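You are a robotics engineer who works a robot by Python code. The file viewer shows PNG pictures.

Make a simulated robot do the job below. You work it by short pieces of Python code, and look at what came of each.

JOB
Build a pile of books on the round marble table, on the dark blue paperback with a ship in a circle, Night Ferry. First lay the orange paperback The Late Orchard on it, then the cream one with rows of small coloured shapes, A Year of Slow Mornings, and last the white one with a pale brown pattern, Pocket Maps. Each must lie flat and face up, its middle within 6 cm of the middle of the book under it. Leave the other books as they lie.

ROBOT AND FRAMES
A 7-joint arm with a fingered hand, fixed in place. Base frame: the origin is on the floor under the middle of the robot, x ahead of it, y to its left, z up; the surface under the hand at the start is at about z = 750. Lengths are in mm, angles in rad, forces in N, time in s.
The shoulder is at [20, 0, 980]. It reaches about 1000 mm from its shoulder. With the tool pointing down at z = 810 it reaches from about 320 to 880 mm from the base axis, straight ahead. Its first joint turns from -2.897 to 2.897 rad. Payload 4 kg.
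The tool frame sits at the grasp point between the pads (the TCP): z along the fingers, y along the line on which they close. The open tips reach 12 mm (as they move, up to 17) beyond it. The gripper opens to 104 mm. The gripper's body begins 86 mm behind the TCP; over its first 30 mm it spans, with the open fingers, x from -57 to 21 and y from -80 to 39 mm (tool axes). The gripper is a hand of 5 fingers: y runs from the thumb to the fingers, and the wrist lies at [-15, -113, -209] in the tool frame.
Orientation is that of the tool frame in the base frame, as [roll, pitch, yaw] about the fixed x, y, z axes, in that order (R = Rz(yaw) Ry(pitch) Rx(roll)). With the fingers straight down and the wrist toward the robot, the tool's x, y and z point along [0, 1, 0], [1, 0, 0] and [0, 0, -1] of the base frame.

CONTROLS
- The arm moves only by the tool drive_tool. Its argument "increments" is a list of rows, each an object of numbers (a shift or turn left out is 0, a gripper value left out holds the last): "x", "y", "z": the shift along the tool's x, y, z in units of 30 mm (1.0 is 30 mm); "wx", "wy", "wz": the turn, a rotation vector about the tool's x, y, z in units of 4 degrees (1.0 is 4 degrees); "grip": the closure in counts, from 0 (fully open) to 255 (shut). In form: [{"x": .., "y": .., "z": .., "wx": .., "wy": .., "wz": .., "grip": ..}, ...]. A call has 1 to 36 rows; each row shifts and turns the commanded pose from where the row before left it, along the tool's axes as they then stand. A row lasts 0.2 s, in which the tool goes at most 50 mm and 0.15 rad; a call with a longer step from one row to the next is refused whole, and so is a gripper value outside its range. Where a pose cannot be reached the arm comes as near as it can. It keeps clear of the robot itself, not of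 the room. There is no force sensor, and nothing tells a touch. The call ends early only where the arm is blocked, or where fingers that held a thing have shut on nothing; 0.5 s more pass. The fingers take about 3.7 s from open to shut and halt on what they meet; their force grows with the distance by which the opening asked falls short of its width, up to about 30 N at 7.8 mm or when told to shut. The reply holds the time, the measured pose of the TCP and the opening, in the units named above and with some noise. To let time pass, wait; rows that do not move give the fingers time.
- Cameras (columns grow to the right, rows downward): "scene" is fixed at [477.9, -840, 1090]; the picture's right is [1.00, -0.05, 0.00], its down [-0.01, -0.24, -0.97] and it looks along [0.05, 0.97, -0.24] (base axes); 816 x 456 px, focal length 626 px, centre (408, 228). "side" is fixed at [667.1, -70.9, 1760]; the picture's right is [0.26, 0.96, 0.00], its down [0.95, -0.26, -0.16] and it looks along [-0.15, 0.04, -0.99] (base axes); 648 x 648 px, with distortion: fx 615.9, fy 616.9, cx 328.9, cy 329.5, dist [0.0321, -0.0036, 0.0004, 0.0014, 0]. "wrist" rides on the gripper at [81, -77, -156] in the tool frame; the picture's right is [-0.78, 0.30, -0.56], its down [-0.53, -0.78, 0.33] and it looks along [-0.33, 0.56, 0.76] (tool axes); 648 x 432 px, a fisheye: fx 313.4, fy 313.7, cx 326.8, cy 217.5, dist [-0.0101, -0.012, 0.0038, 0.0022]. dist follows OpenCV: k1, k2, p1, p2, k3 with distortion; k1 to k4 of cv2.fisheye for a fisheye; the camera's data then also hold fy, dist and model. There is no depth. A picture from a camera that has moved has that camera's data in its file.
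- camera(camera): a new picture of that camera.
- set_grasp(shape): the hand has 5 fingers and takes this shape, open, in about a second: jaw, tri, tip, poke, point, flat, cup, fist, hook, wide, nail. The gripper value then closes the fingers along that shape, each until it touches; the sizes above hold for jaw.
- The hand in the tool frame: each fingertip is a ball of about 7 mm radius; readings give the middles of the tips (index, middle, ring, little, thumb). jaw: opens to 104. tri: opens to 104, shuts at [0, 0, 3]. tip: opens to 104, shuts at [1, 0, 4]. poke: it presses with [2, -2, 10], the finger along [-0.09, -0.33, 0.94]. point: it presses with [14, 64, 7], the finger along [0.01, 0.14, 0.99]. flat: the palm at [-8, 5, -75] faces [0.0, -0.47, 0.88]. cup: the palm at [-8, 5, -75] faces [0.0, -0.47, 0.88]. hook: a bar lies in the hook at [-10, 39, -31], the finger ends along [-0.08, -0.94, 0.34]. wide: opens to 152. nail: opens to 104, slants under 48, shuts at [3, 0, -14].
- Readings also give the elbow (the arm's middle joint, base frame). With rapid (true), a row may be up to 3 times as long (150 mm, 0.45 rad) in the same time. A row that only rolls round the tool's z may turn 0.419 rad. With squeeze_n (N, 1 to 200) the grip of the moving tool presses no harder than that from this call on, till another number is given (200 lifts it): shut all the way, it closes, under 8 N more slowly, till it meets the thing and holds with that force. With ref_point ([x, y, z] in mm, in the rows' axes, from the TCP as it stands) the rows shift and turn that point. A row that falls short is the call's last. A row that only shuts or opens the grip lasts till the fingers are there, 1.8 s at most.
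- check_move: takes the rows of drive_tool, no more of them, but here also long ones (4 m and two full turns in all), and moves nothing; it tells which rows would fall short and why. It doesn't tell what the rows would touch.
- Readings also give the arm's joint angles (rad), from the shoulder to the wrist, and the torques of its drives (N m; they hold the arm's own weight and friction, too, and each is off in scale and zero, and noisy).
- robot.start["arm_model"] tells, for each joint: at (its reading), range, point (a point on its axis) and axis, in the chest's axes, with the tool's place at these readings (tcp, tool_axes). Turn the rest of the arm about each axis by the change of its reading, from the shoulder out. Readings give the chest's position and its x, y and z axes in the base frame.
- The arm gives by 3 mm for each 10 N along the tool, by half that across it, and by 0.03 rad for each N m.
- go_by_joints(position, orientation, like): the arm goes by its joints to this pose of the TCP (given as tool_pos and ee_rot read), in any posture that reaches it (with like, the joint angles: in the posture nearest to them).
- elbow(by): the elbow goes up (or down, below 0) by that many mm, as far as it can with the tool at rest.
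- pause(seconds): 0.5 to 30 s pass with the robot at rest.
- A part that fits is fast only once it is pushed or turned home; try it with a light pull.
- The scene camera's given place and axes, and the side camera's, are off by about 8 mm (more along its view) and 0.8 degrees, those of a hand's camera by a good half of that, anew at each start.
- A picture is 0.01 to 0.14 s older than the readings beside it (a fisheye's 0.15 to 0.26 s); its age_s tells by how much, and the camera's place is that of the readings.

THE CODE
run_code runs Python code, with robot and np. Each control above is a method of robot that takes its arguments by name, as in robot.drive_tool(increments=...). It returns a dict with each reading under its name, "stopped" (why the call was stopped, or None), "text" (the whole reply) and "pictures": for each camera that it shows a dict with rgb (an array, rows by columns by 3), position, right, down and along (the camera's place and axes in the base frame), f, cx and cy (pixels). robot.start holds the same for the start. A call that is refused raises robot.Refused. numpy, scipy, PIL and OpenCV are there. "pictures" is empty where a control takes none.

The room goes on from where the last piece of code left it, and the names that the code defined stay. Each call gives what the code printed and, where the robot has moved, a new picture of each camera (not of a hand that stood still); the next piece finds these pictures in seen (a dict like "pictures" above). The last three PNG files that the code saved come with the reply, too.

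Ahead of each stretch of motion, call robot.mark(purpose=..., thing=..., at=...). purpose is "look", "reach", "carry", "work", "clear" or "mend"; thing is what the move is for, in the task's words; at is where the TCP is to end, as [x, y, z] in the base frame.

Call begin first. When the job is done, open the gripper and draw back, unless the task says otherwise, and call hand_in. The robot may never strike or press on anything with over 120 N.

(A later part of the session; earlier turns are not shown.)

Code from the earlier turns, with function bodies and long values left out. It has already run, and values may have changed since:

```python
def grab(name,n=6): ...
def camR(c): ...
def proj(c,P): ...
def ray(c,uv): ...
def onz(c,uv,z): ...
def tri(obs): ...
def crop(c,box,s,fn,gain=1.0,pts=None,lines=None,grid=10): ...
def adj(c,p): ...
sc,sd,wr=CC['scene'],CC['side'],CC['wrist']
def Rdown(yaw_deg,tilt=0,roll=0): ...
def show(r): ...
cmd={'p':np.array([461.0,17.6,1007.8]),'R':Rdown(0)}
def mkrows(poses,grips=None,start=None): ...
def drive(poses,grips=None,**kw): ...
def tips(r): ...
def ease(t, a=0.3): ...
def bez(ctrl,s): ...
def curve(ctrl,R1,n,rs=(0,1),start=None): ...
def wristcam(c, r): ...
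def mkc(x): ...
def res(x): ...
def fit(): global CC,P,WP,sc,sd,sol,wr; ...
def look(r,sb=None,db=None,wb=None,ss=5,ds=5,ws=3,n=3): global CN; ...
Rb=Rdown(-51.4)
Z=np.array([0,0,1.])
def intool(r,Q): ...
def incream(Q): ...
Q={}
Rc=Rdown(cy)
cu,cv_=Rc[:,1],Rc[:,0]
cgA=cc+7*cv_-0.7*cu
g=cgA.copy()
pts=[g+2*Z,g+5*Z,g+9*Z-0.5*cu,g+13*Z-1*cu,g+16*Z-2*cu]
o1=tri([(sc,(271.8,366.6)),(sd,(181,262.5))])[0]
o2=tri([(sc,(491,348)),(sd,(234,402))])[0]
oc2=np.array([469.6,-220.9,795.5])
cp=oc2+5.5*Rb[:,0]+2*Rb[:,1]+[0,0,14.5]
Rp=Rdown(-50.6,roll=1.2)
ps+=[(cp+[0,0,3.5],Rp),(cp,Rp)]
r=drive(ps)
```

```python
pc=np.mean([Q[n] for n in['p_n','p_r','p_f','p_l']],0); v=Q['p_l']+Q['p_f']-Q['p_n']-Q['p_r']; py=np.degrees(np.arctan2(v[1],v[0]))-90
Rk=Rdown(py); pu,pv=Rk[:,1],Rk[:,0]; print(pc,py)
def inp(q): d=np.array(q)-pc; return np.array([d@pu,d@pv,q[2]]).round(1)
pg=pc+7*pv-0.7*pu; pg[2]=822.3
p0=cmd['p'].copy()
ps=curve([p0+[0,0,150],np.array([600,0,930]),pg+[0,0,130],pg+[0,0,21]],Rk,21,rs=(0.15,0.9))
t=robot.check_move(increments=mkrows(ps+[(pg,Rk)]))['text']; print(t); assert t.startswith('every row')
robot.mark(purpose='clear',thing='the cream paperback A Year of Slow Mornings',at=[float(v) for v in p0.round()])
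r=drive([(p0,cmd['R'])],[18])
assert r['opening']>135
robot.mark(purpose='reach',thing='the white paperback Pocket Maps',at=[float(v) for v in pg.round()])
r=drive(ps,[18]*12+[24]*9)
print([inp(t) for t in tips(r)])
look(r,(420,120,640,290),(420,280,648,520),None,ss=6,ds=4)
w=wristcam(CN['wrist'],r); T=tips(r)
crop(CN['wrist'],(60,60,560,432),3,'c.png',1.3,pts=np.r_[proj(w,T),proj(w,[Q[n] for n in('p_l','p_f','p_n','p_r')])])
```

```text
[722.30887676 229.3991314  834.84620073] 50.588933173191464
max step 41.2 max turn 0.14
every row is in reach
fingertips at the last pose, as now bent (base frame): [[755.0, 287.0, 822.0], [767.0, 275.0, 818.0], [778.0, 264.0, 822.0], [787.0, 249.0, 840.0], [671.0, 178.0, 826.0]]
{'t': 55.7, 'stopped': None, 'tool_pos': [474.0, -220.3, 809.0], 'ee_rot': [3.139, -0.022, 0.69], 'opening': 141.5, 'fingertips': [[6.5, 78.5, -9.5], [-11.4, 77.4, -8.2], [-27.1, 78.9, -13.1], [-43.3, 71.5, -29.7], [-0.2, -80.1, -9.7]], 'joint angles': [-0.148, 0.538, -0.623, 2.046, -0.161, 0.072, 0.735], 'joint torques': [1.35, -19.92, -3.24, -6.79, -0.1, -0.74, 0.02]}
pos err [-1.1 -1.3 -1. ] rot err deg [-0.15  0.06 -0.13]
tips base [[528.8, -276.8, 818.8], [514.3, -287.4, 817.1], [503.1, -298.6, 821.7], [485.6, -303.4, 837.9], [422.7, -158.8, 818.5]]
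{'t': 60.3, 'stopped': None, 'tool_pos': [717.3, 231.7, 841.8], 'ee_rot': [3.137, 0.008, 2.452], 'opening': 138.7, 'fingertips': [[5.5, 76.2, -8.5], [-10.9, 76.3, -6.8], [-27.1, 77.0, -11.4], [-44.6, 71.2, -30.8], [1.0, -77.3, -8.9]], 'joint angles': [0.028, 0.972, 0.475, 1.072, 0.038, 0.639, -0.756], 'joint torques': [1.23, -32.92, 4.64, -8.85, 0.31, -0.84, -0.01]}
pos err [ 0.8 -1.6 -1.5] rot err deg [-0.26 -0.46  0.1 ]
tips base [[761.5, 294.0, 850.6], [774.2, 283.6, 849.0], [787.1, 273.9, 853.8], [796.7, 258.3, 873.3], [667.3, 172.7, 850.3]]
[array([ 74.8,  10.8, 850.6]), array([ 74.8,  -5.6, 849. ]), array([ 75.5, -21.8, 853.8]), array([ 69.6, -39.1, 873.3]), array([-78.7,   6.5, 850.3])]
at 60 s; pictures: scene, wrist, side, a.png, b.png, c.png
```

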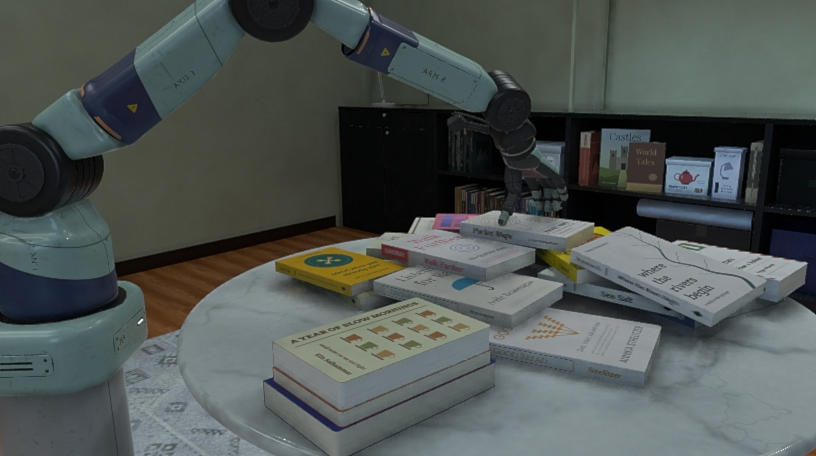

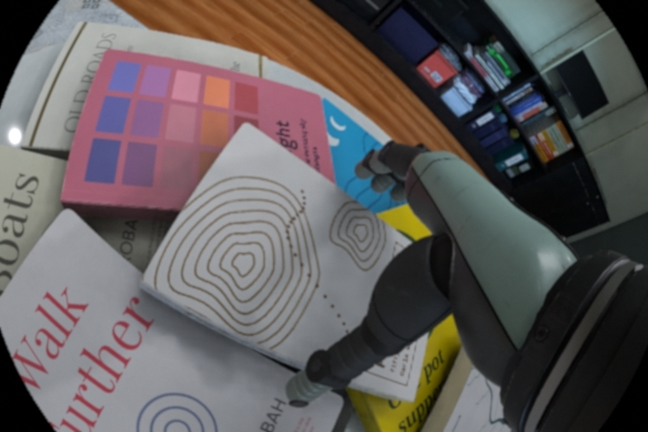

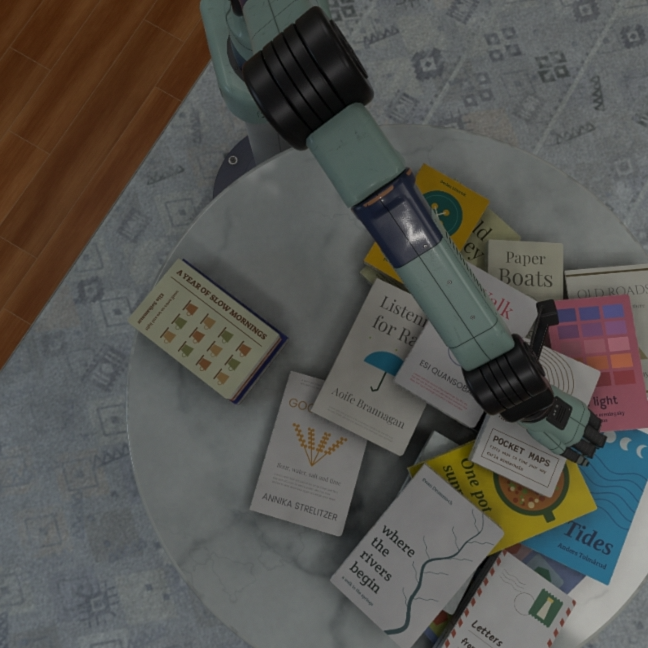

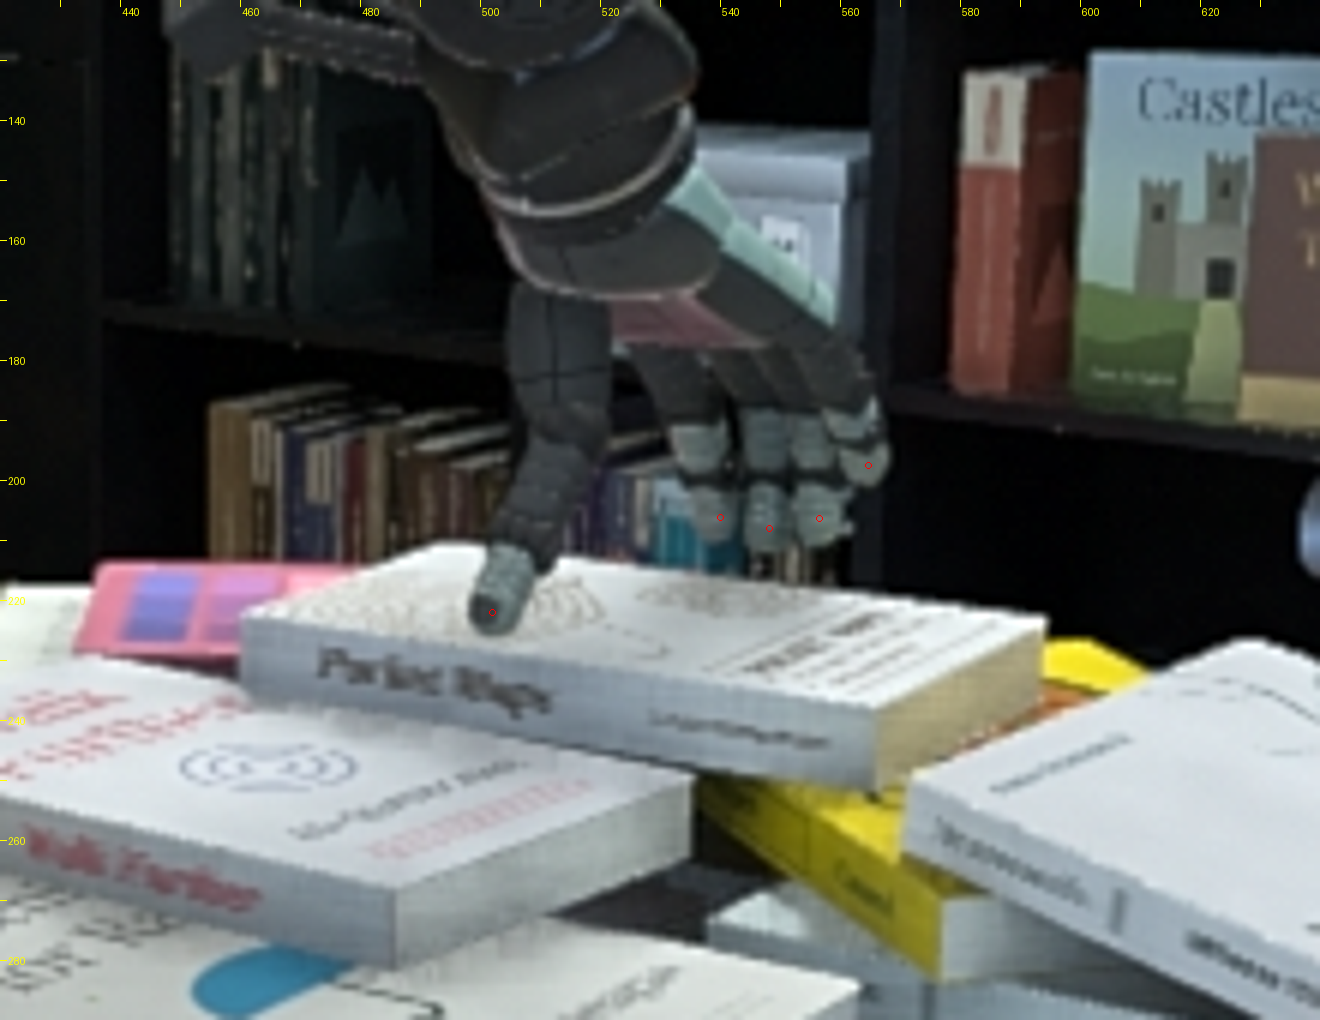

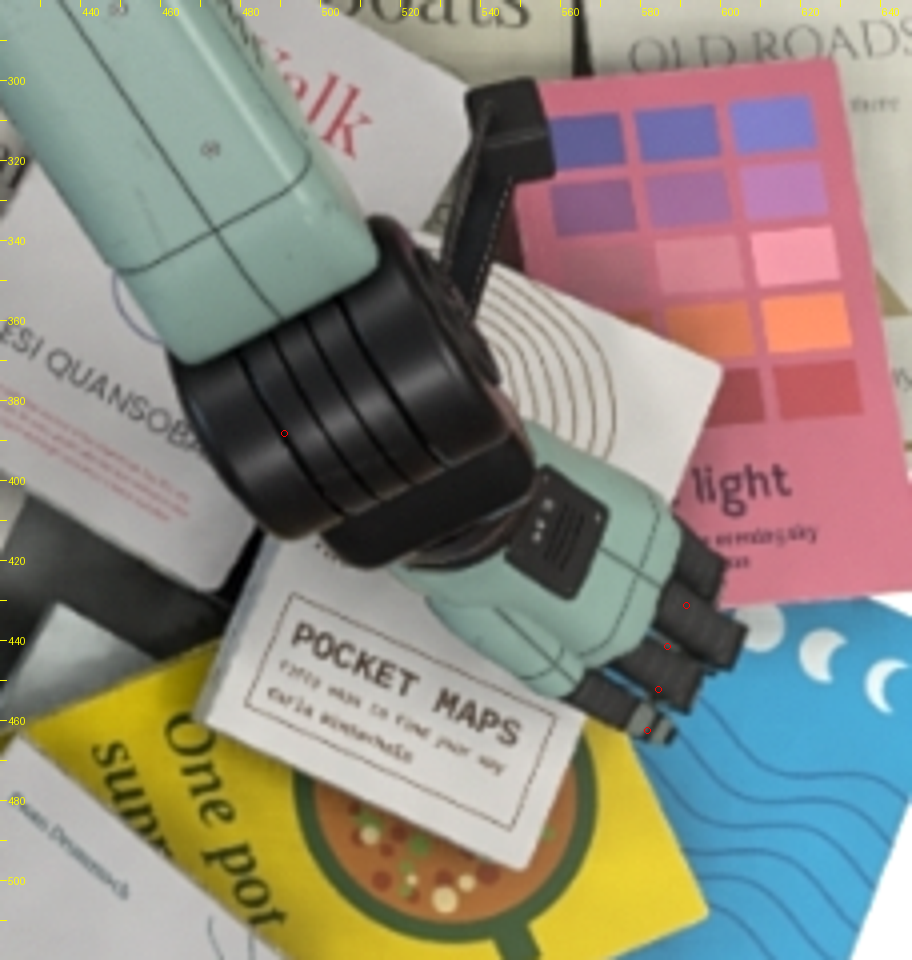

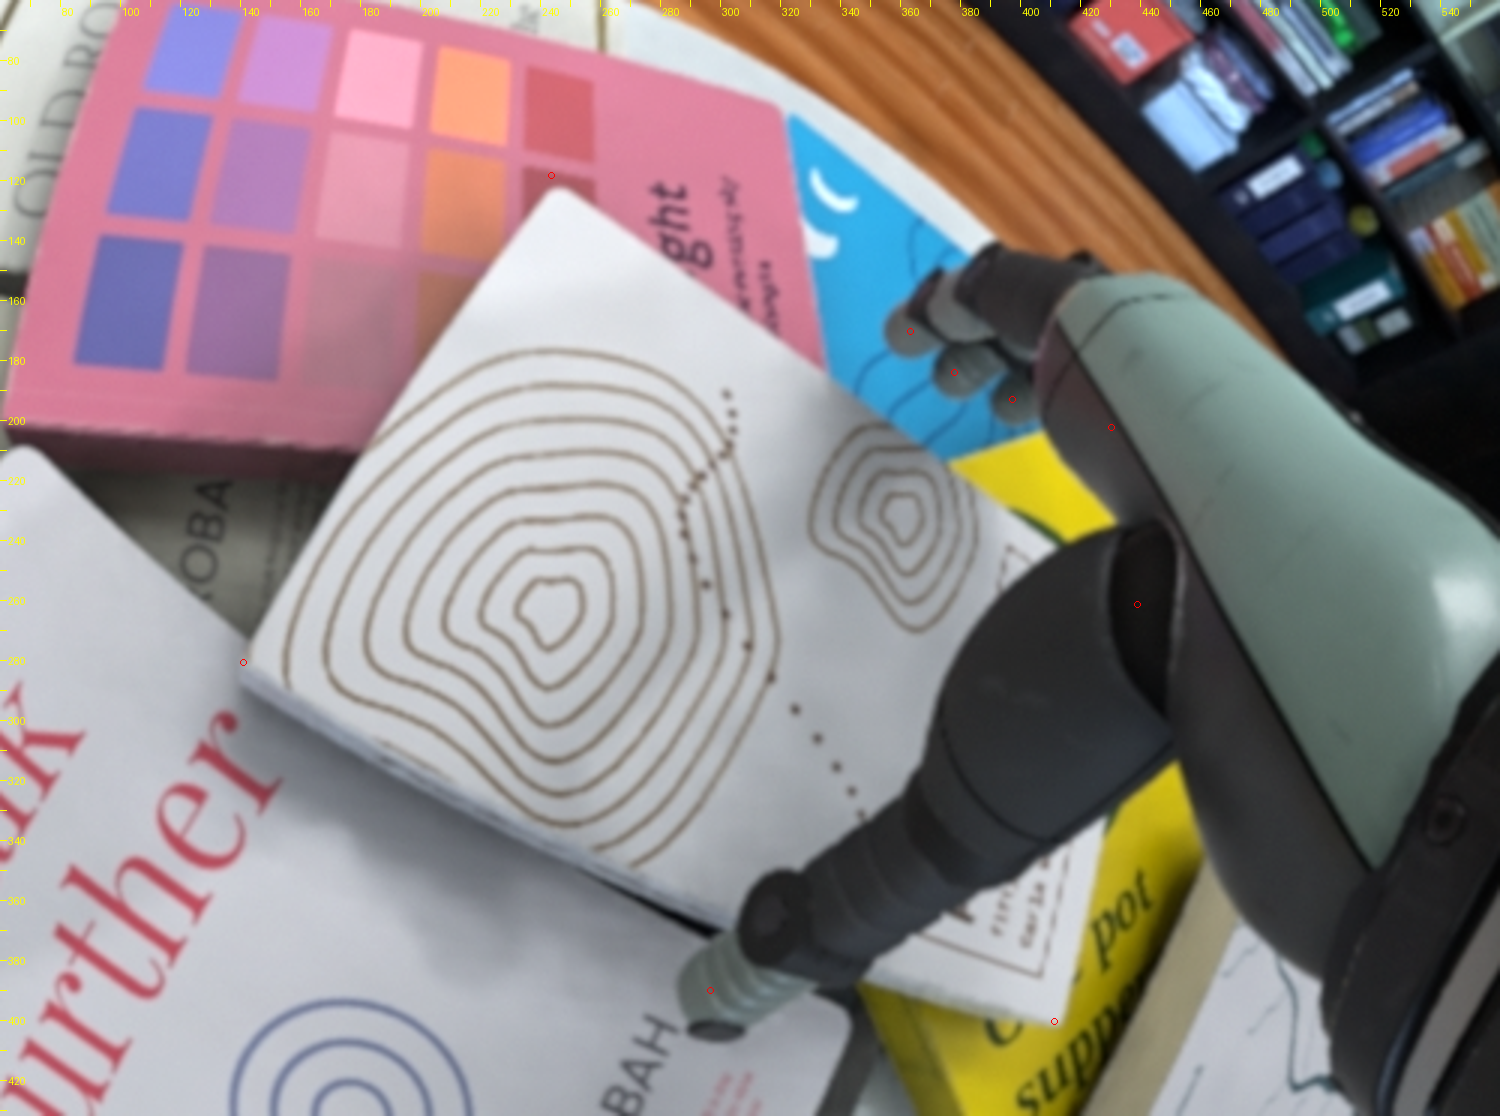

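```python
pg[2]=823.2
ps=curve([pg],Rk,4)
r=drive(ps+[ps[-1]],[None]*4+[255],squeeze_n=25)
print([inp(t) for t in tips(r)])
if 110<r['opening']<122:
    robot.mark(purpose='carry',thing='the white paperback Pocket Maps',at=[475,-220,835])
    g=pg.copy()
    r=drive([(g+h*Z,Rk) for h in (2,5,9,14,18)])
look(r,(420,120,640,290),(420,280,648,520),(60,60,560,432),ss=6,ds=4)
```

```text
max step 7.1 max turn 0.0
{'t': 62.8, 'stopped': None, 'tool_pos': [718.8, 232.8, 823.6], 'ee_rot': [3.138, 0.007, 2.455], 'opening': 122.4, 'fingertips': [[5.8, 67.0, -2.9], [-11.0, 65.8, -0.1], [-27.5, 66.8, -4.4], [-43.5, 59.2, -21.7], [1.3, -68.8, -2.8]], 'joint angles': [0.03, 1.004, 0.478, 1.073, 0.037, 0.611, -0.773], 'joint torques': [1.38, -30.98, 4.05, -7.9, 0.24, -0.43, 0.08]}
pos err [ 2.3 -0.5  0.4] rot err deg [-0.21 -0.4  -0.07]
tips base [[756.8, 288.3, 826.7], [769.0, 276.7, 824.0], [782.4, 267.0, 828.4], [789.8, 251.0, 845.8], [674.2, 180.4, 826.1]]
[array([ 67.4,  10.8, 826.7]), array([ 66.2,  -6. , 824. ]), array([ 67.2, -22.5, 828.4]), array([ 59.6, -38.4, 845.8]), array([-68.4,   6.1, 826.1])]
at 63 s; pictures: scene, wrist, side, a.png, b.png, c.png
```

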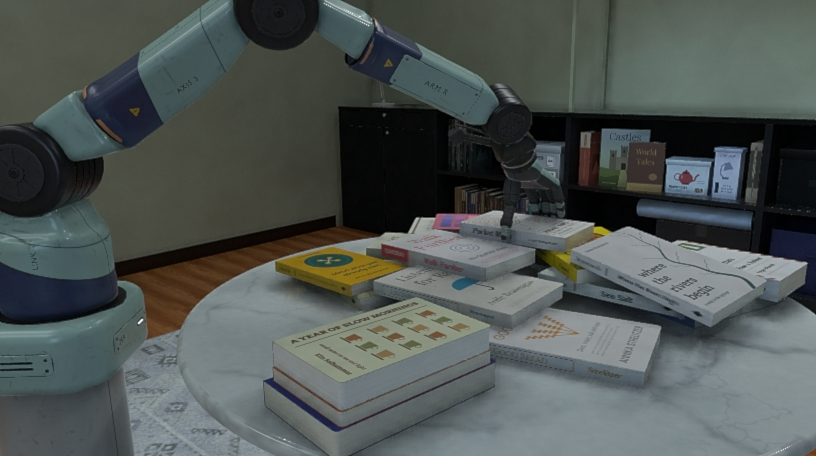

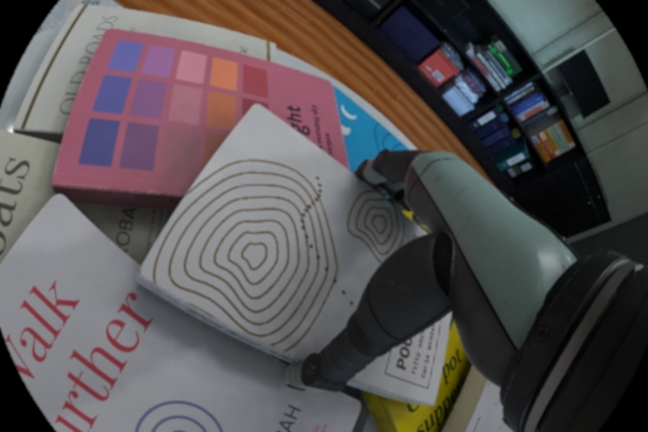

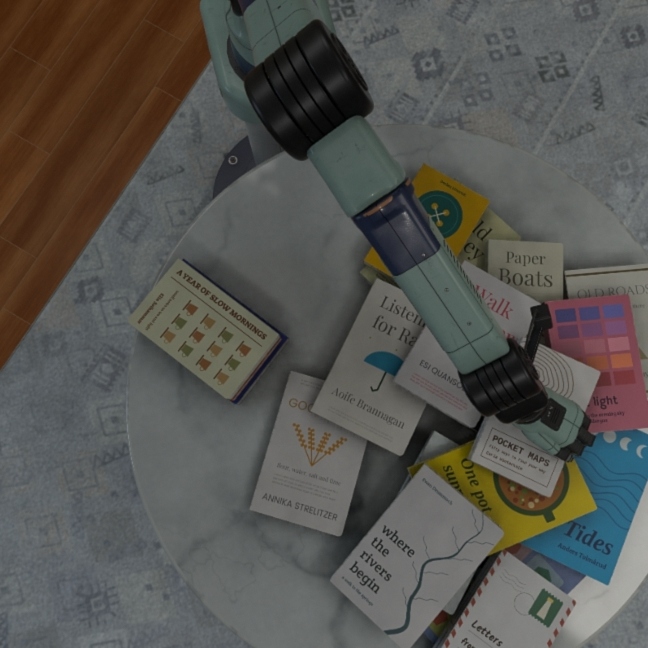

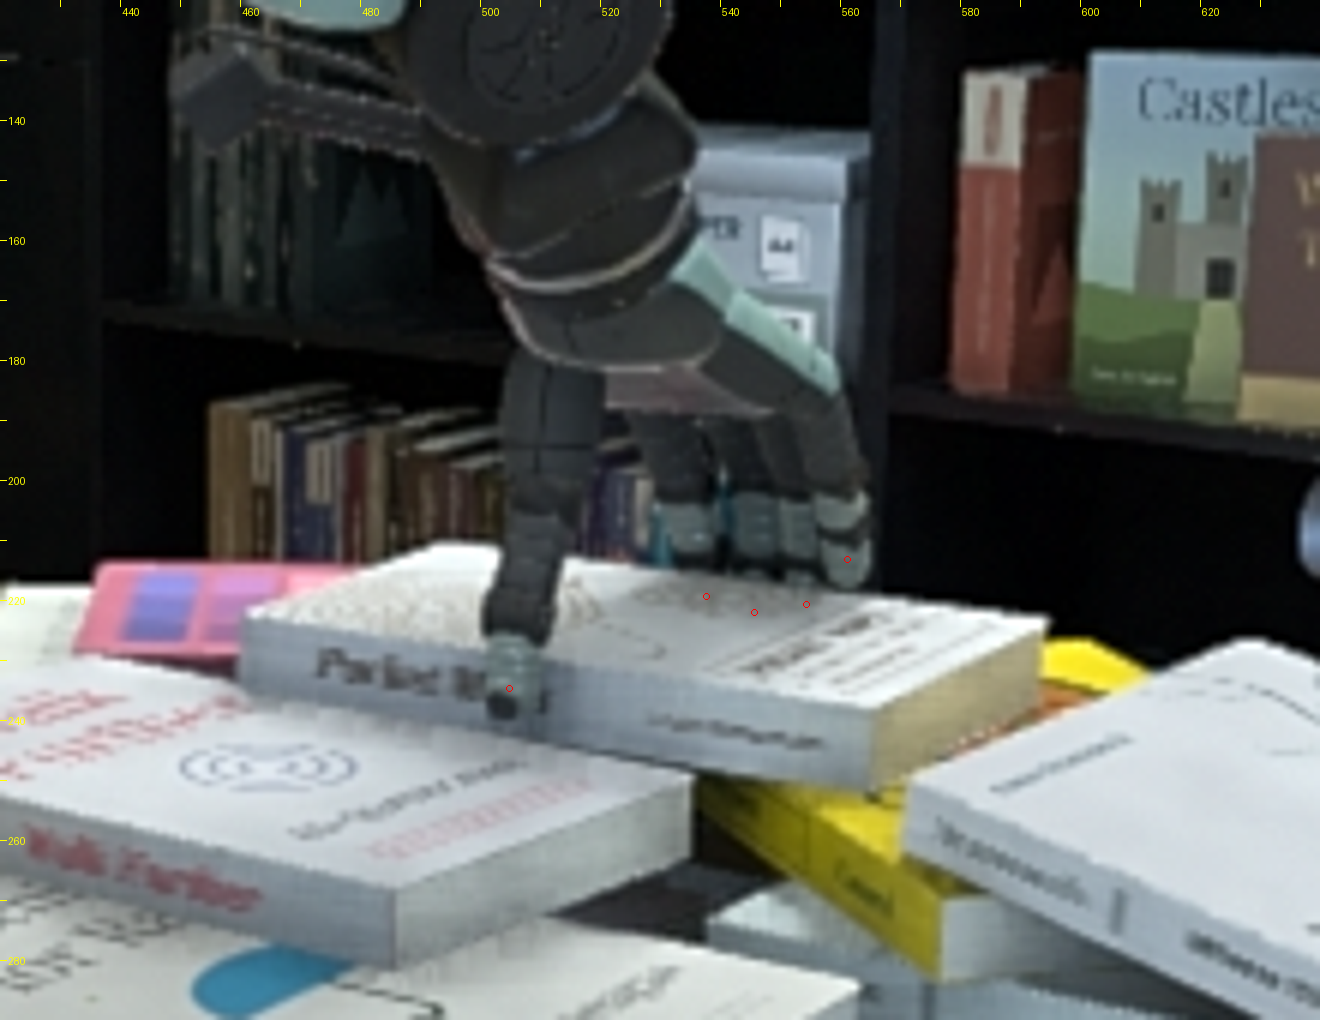

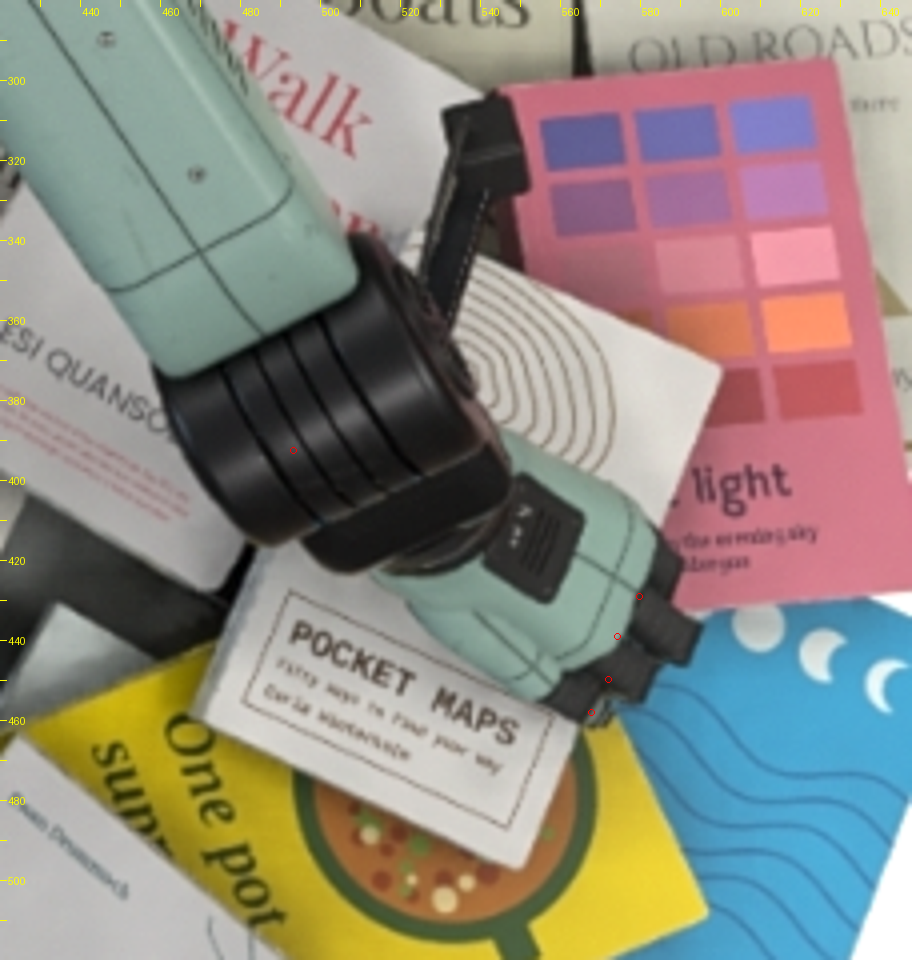

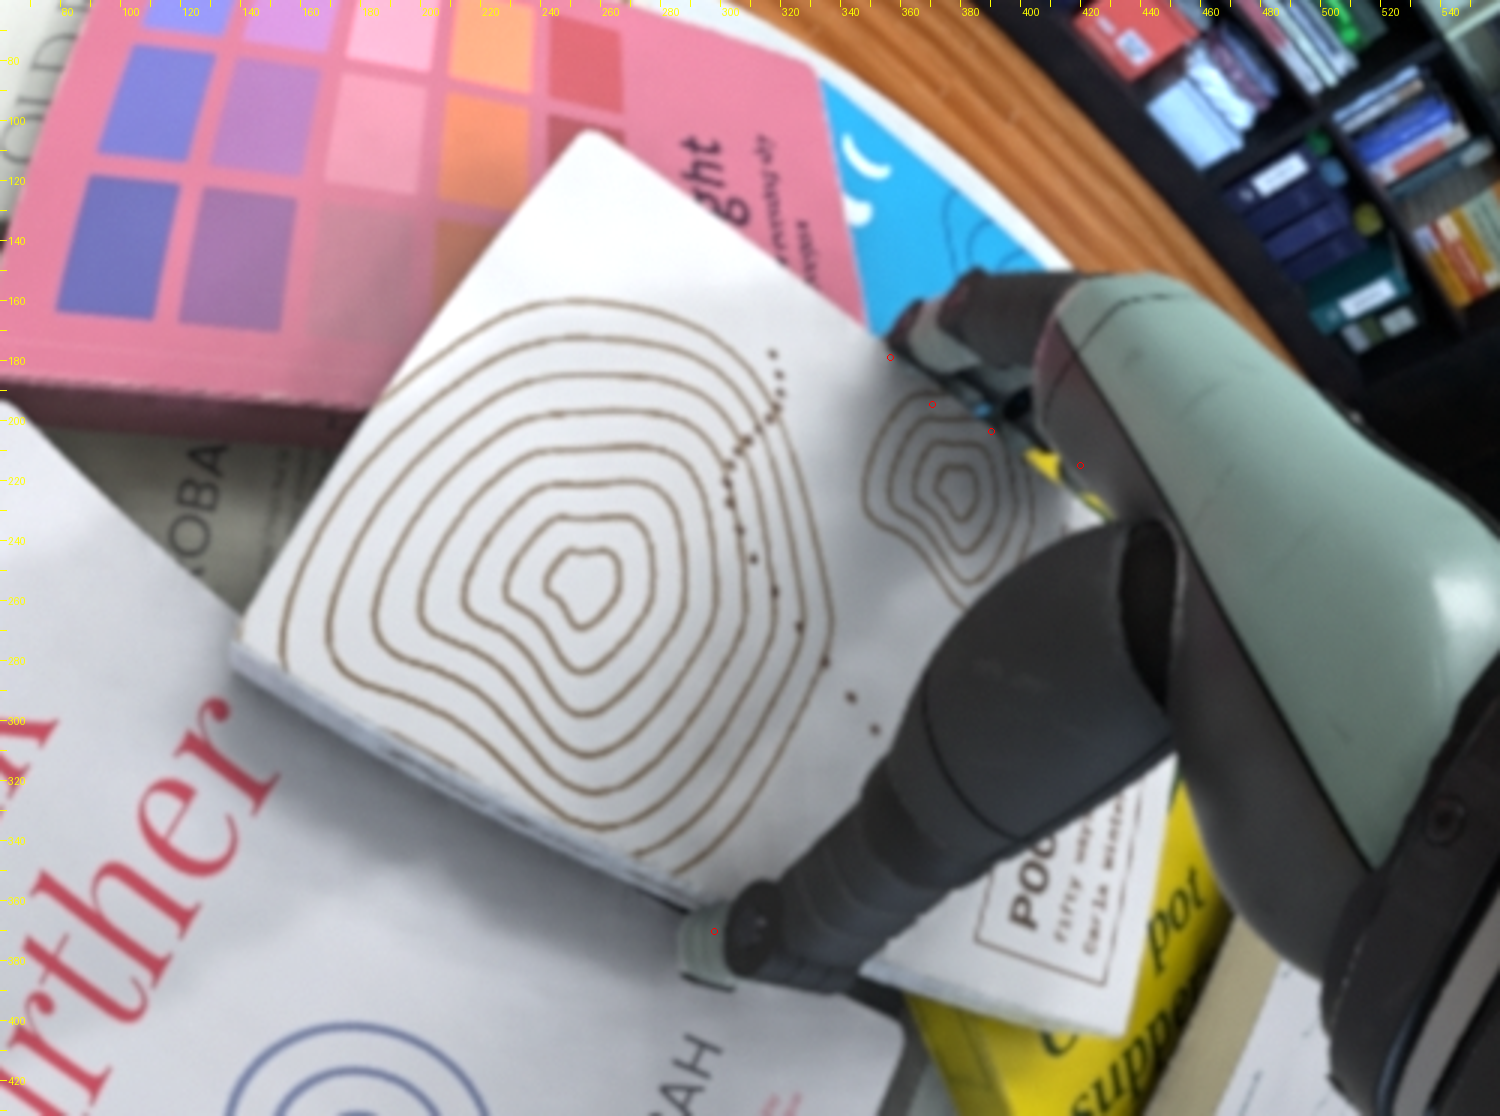

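```python
robot.mark(purpose='carry',thing='the white paperback Pocket Maps',at=[475,-220,835])
Wg=CN['wrist']; g=pg.copy()
r=drive([(g+h*Z,Rk) for h in (2,5,9,13,16)],[255]*5,squeeze_n=27)
look(r,(420,120,640,290),(420,280,648,520),(60,60,560,432),ss=6,ds=4)
```

```text
{'t': 64.4, 'stopped': None, 'tool_pos': [718.5, 232.7, 838.0], 'ee_rot': [3.138, 0.003, 2.453], 'opening': 117.8, 'fingertips': [[6.0, 67.9, -2.8], [-11.1, 67.0, 0.4], [-27.1, 67.2, -4.3], [-43.0, 58.7, -20.2], [1.0, -68.0, -2.1]], 'joint angles': [0.028, 0.981, 0.478, 1.072, 0.038, 0.634, -0.761], 'joint torques': [0.47, -35.78, 5.04, -11.37, 0.29, -0.94, 0.14]}
pos err [ 2.  -0.6 -1.2] rot err deg [-0.21 -0.17  0.04]
tips base [[757.0, 288.9, 841.0], [769.6, 277.4, 837.9], [782.1, 267.4, 842.6], [788.9, 250.7, 858.5], [674.5, 180.8, 839.9]]
at 64 s; pictures: scene, wrist, side, a.png, b.png, c.png
```

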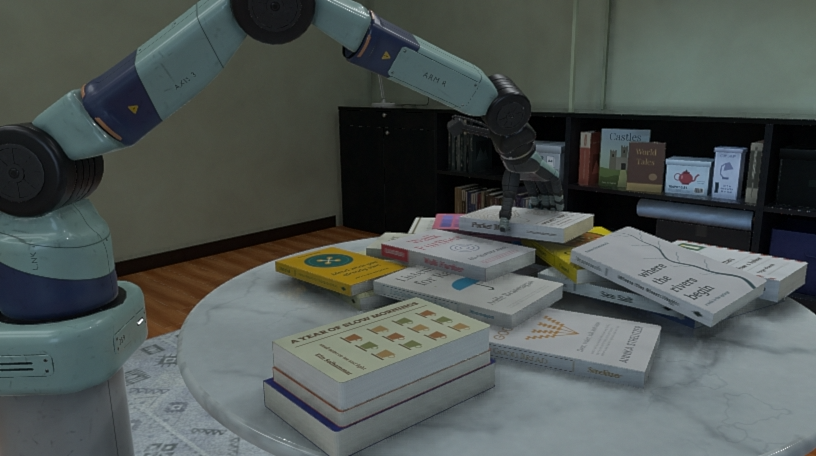

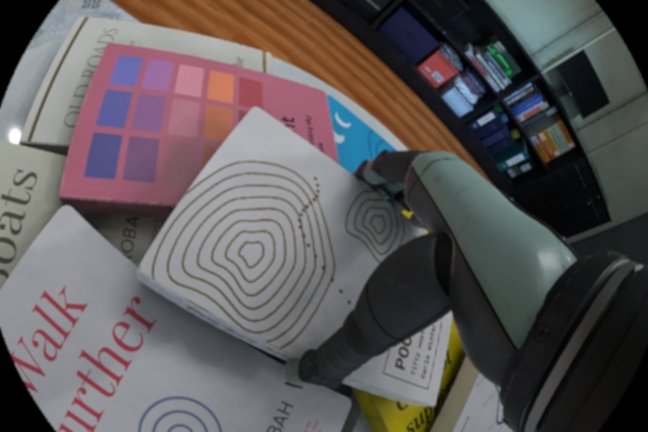

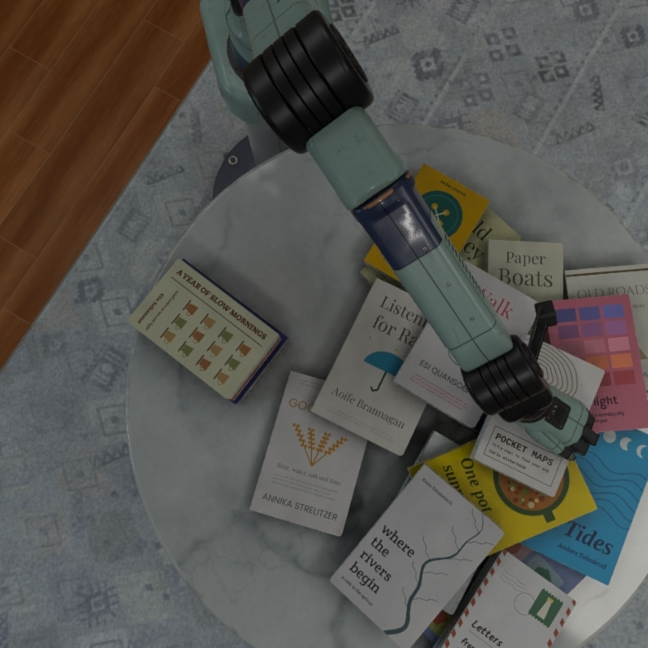

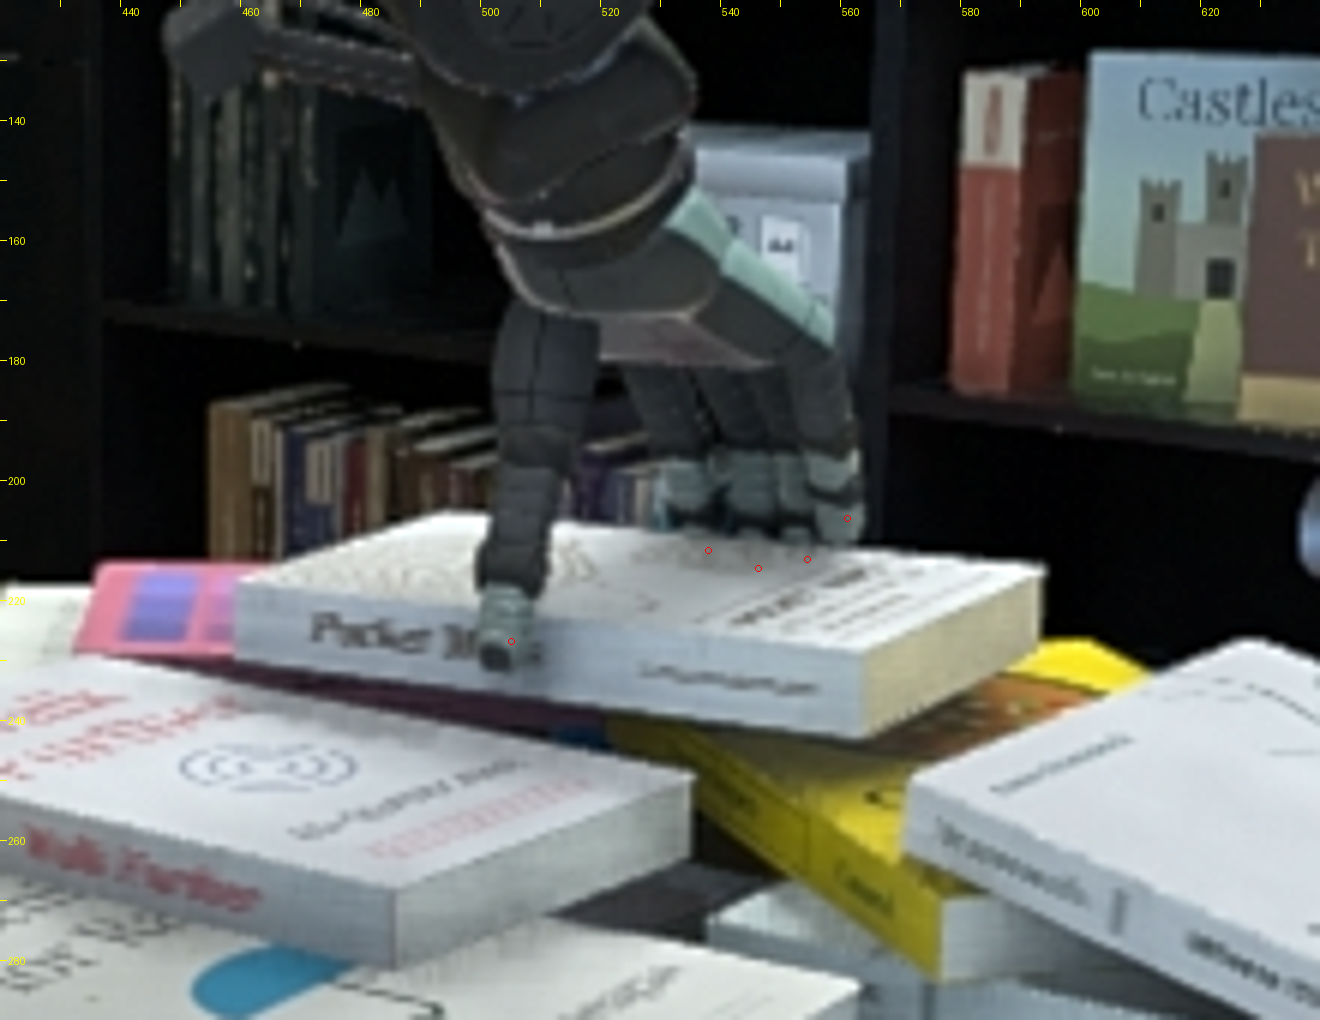

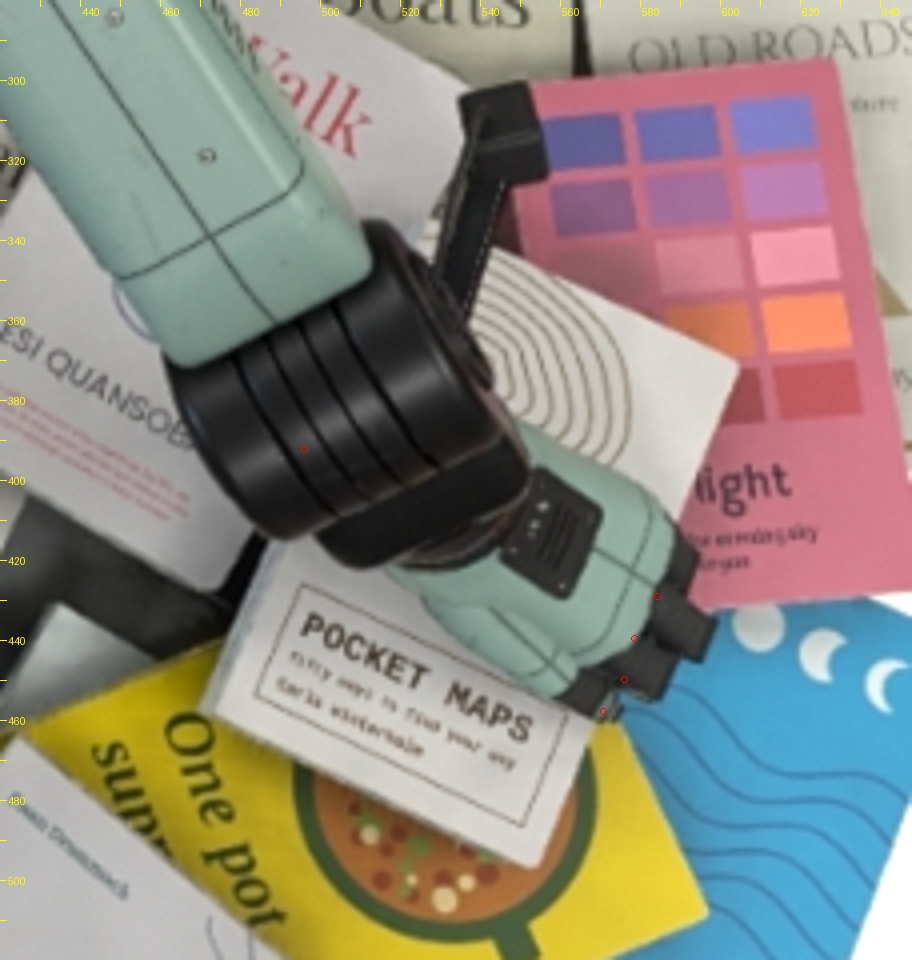

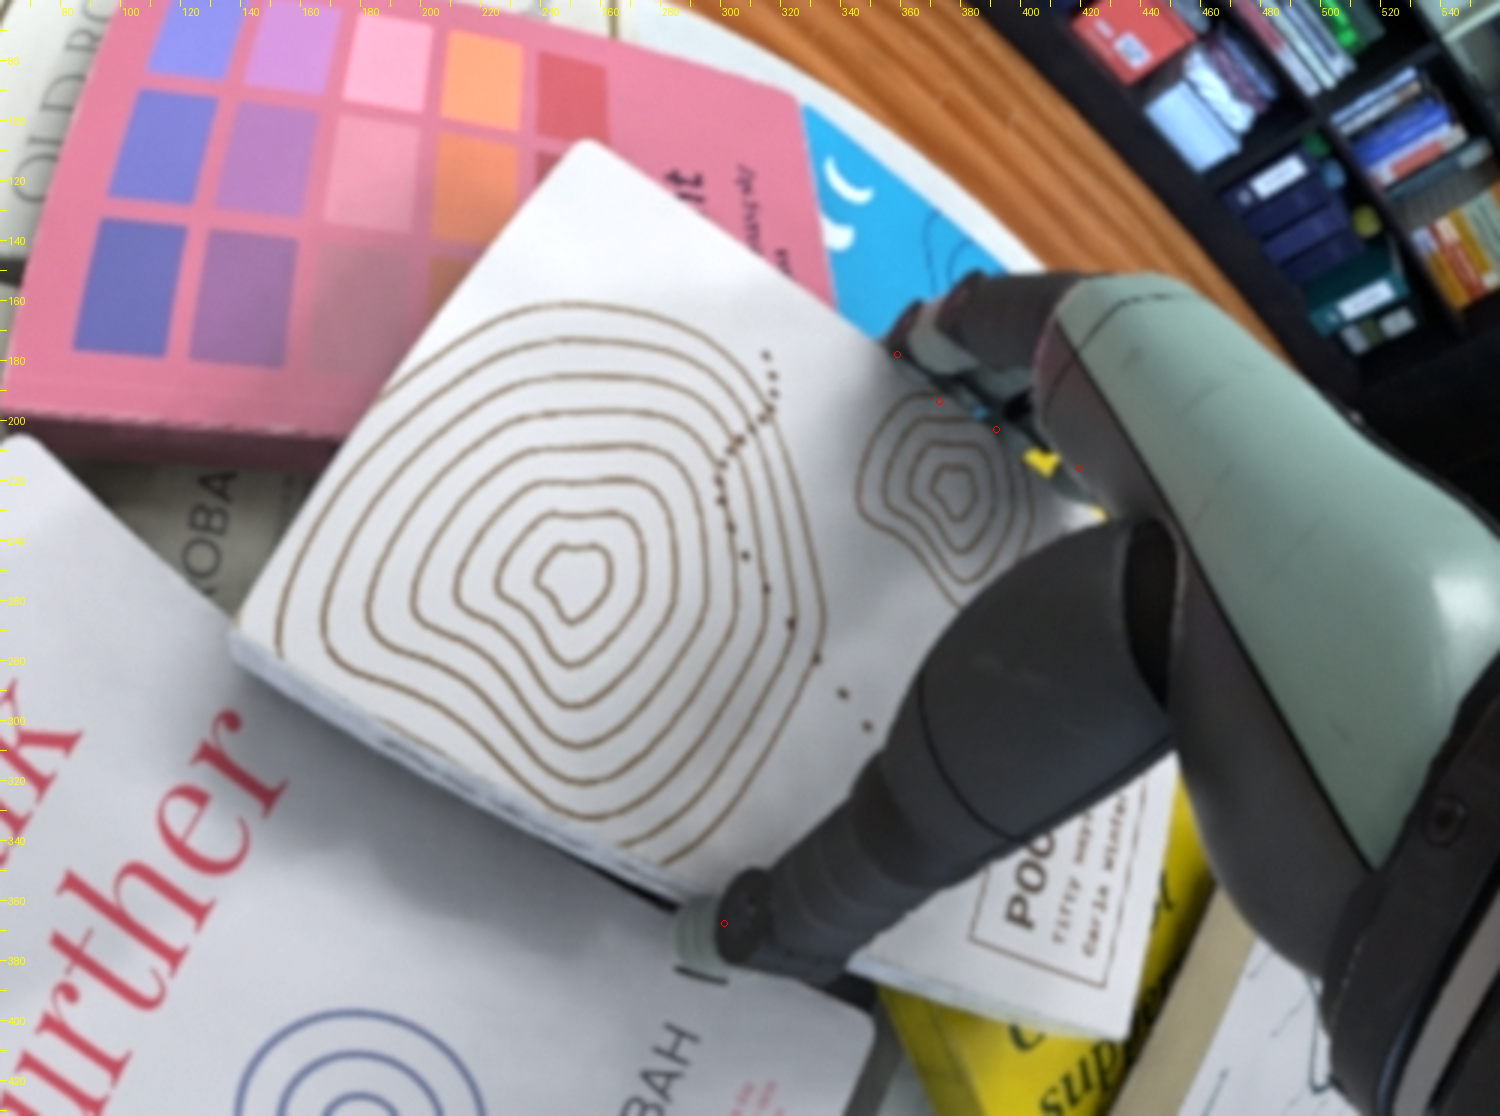

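```python
pp=np.array([469.8,-220.5,822.5])+5*Rb[:,0]-0.3*Rb[:,1]+[0,0,12.7]
Rp=Rdown(-50.9,roll=1.8)
ps=curve([cmd['p']+[-10,-5,80],np.array([560,40,890]),pp+[0,0,85],pp+[0,0,8]],Rp,23,rs=(0.13,0.86))
ps+=[(pp+[0,0,3.5],Rp),(pp,Rp)]
t=robot.check_move(increments=mkrows(ps))['text']; print(t); assert t.startswith('every row')
r=drive(ps)
look(r,(240,180,530,456),(100,200,340,440),None,ss=4,ds=4)
```

```text
max step 34.4 max turn 0.132
every row is in reach
fingertips at the last pose, as now bent (base frame): [[521.0, -266.0, 836.0], [507.0, -276.0, 832.0], [494.0, -286.0, 836.0], [476.0, -290.0, 851.0], [431.0, -164.0, 834.0]]
{'t': 69.8, 'stopped': None, 'tool_pos': [473.2, -217.1, 836.1], 'ee_rot': [3.136, -0.038, 0.682], 'opening': 118.5, 'fingertips': [[5.6, 66.2, -1.7], [-10.7, 65.3, 1.2], [-26.4, 64.5, -3.1], [-43.0, 58.7, -20.2], [-0.1, -69.0, -3.3]], 'joint angles': [-0.206, 0.475, -0.686, 2.047, -0.045, 0.129, 0.609], 'joint torques': [0.48, -13.87, -2.82, -6.59, 0.02, -0.75, 0.11]}
pos err [-0.3  0.   0.9] rot err deg [-0.32  0.38  0.03]
tips base [[519.2, -265.0, 838.4], [506.1, -274.5, 834.9], [493.3, -283.9, 838.6], [476.2, -290.2, 855.0], [429.5, -163.7, 839.0]]
at 70 s; pictures: scene, wrist, side, a.png, b.png
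```

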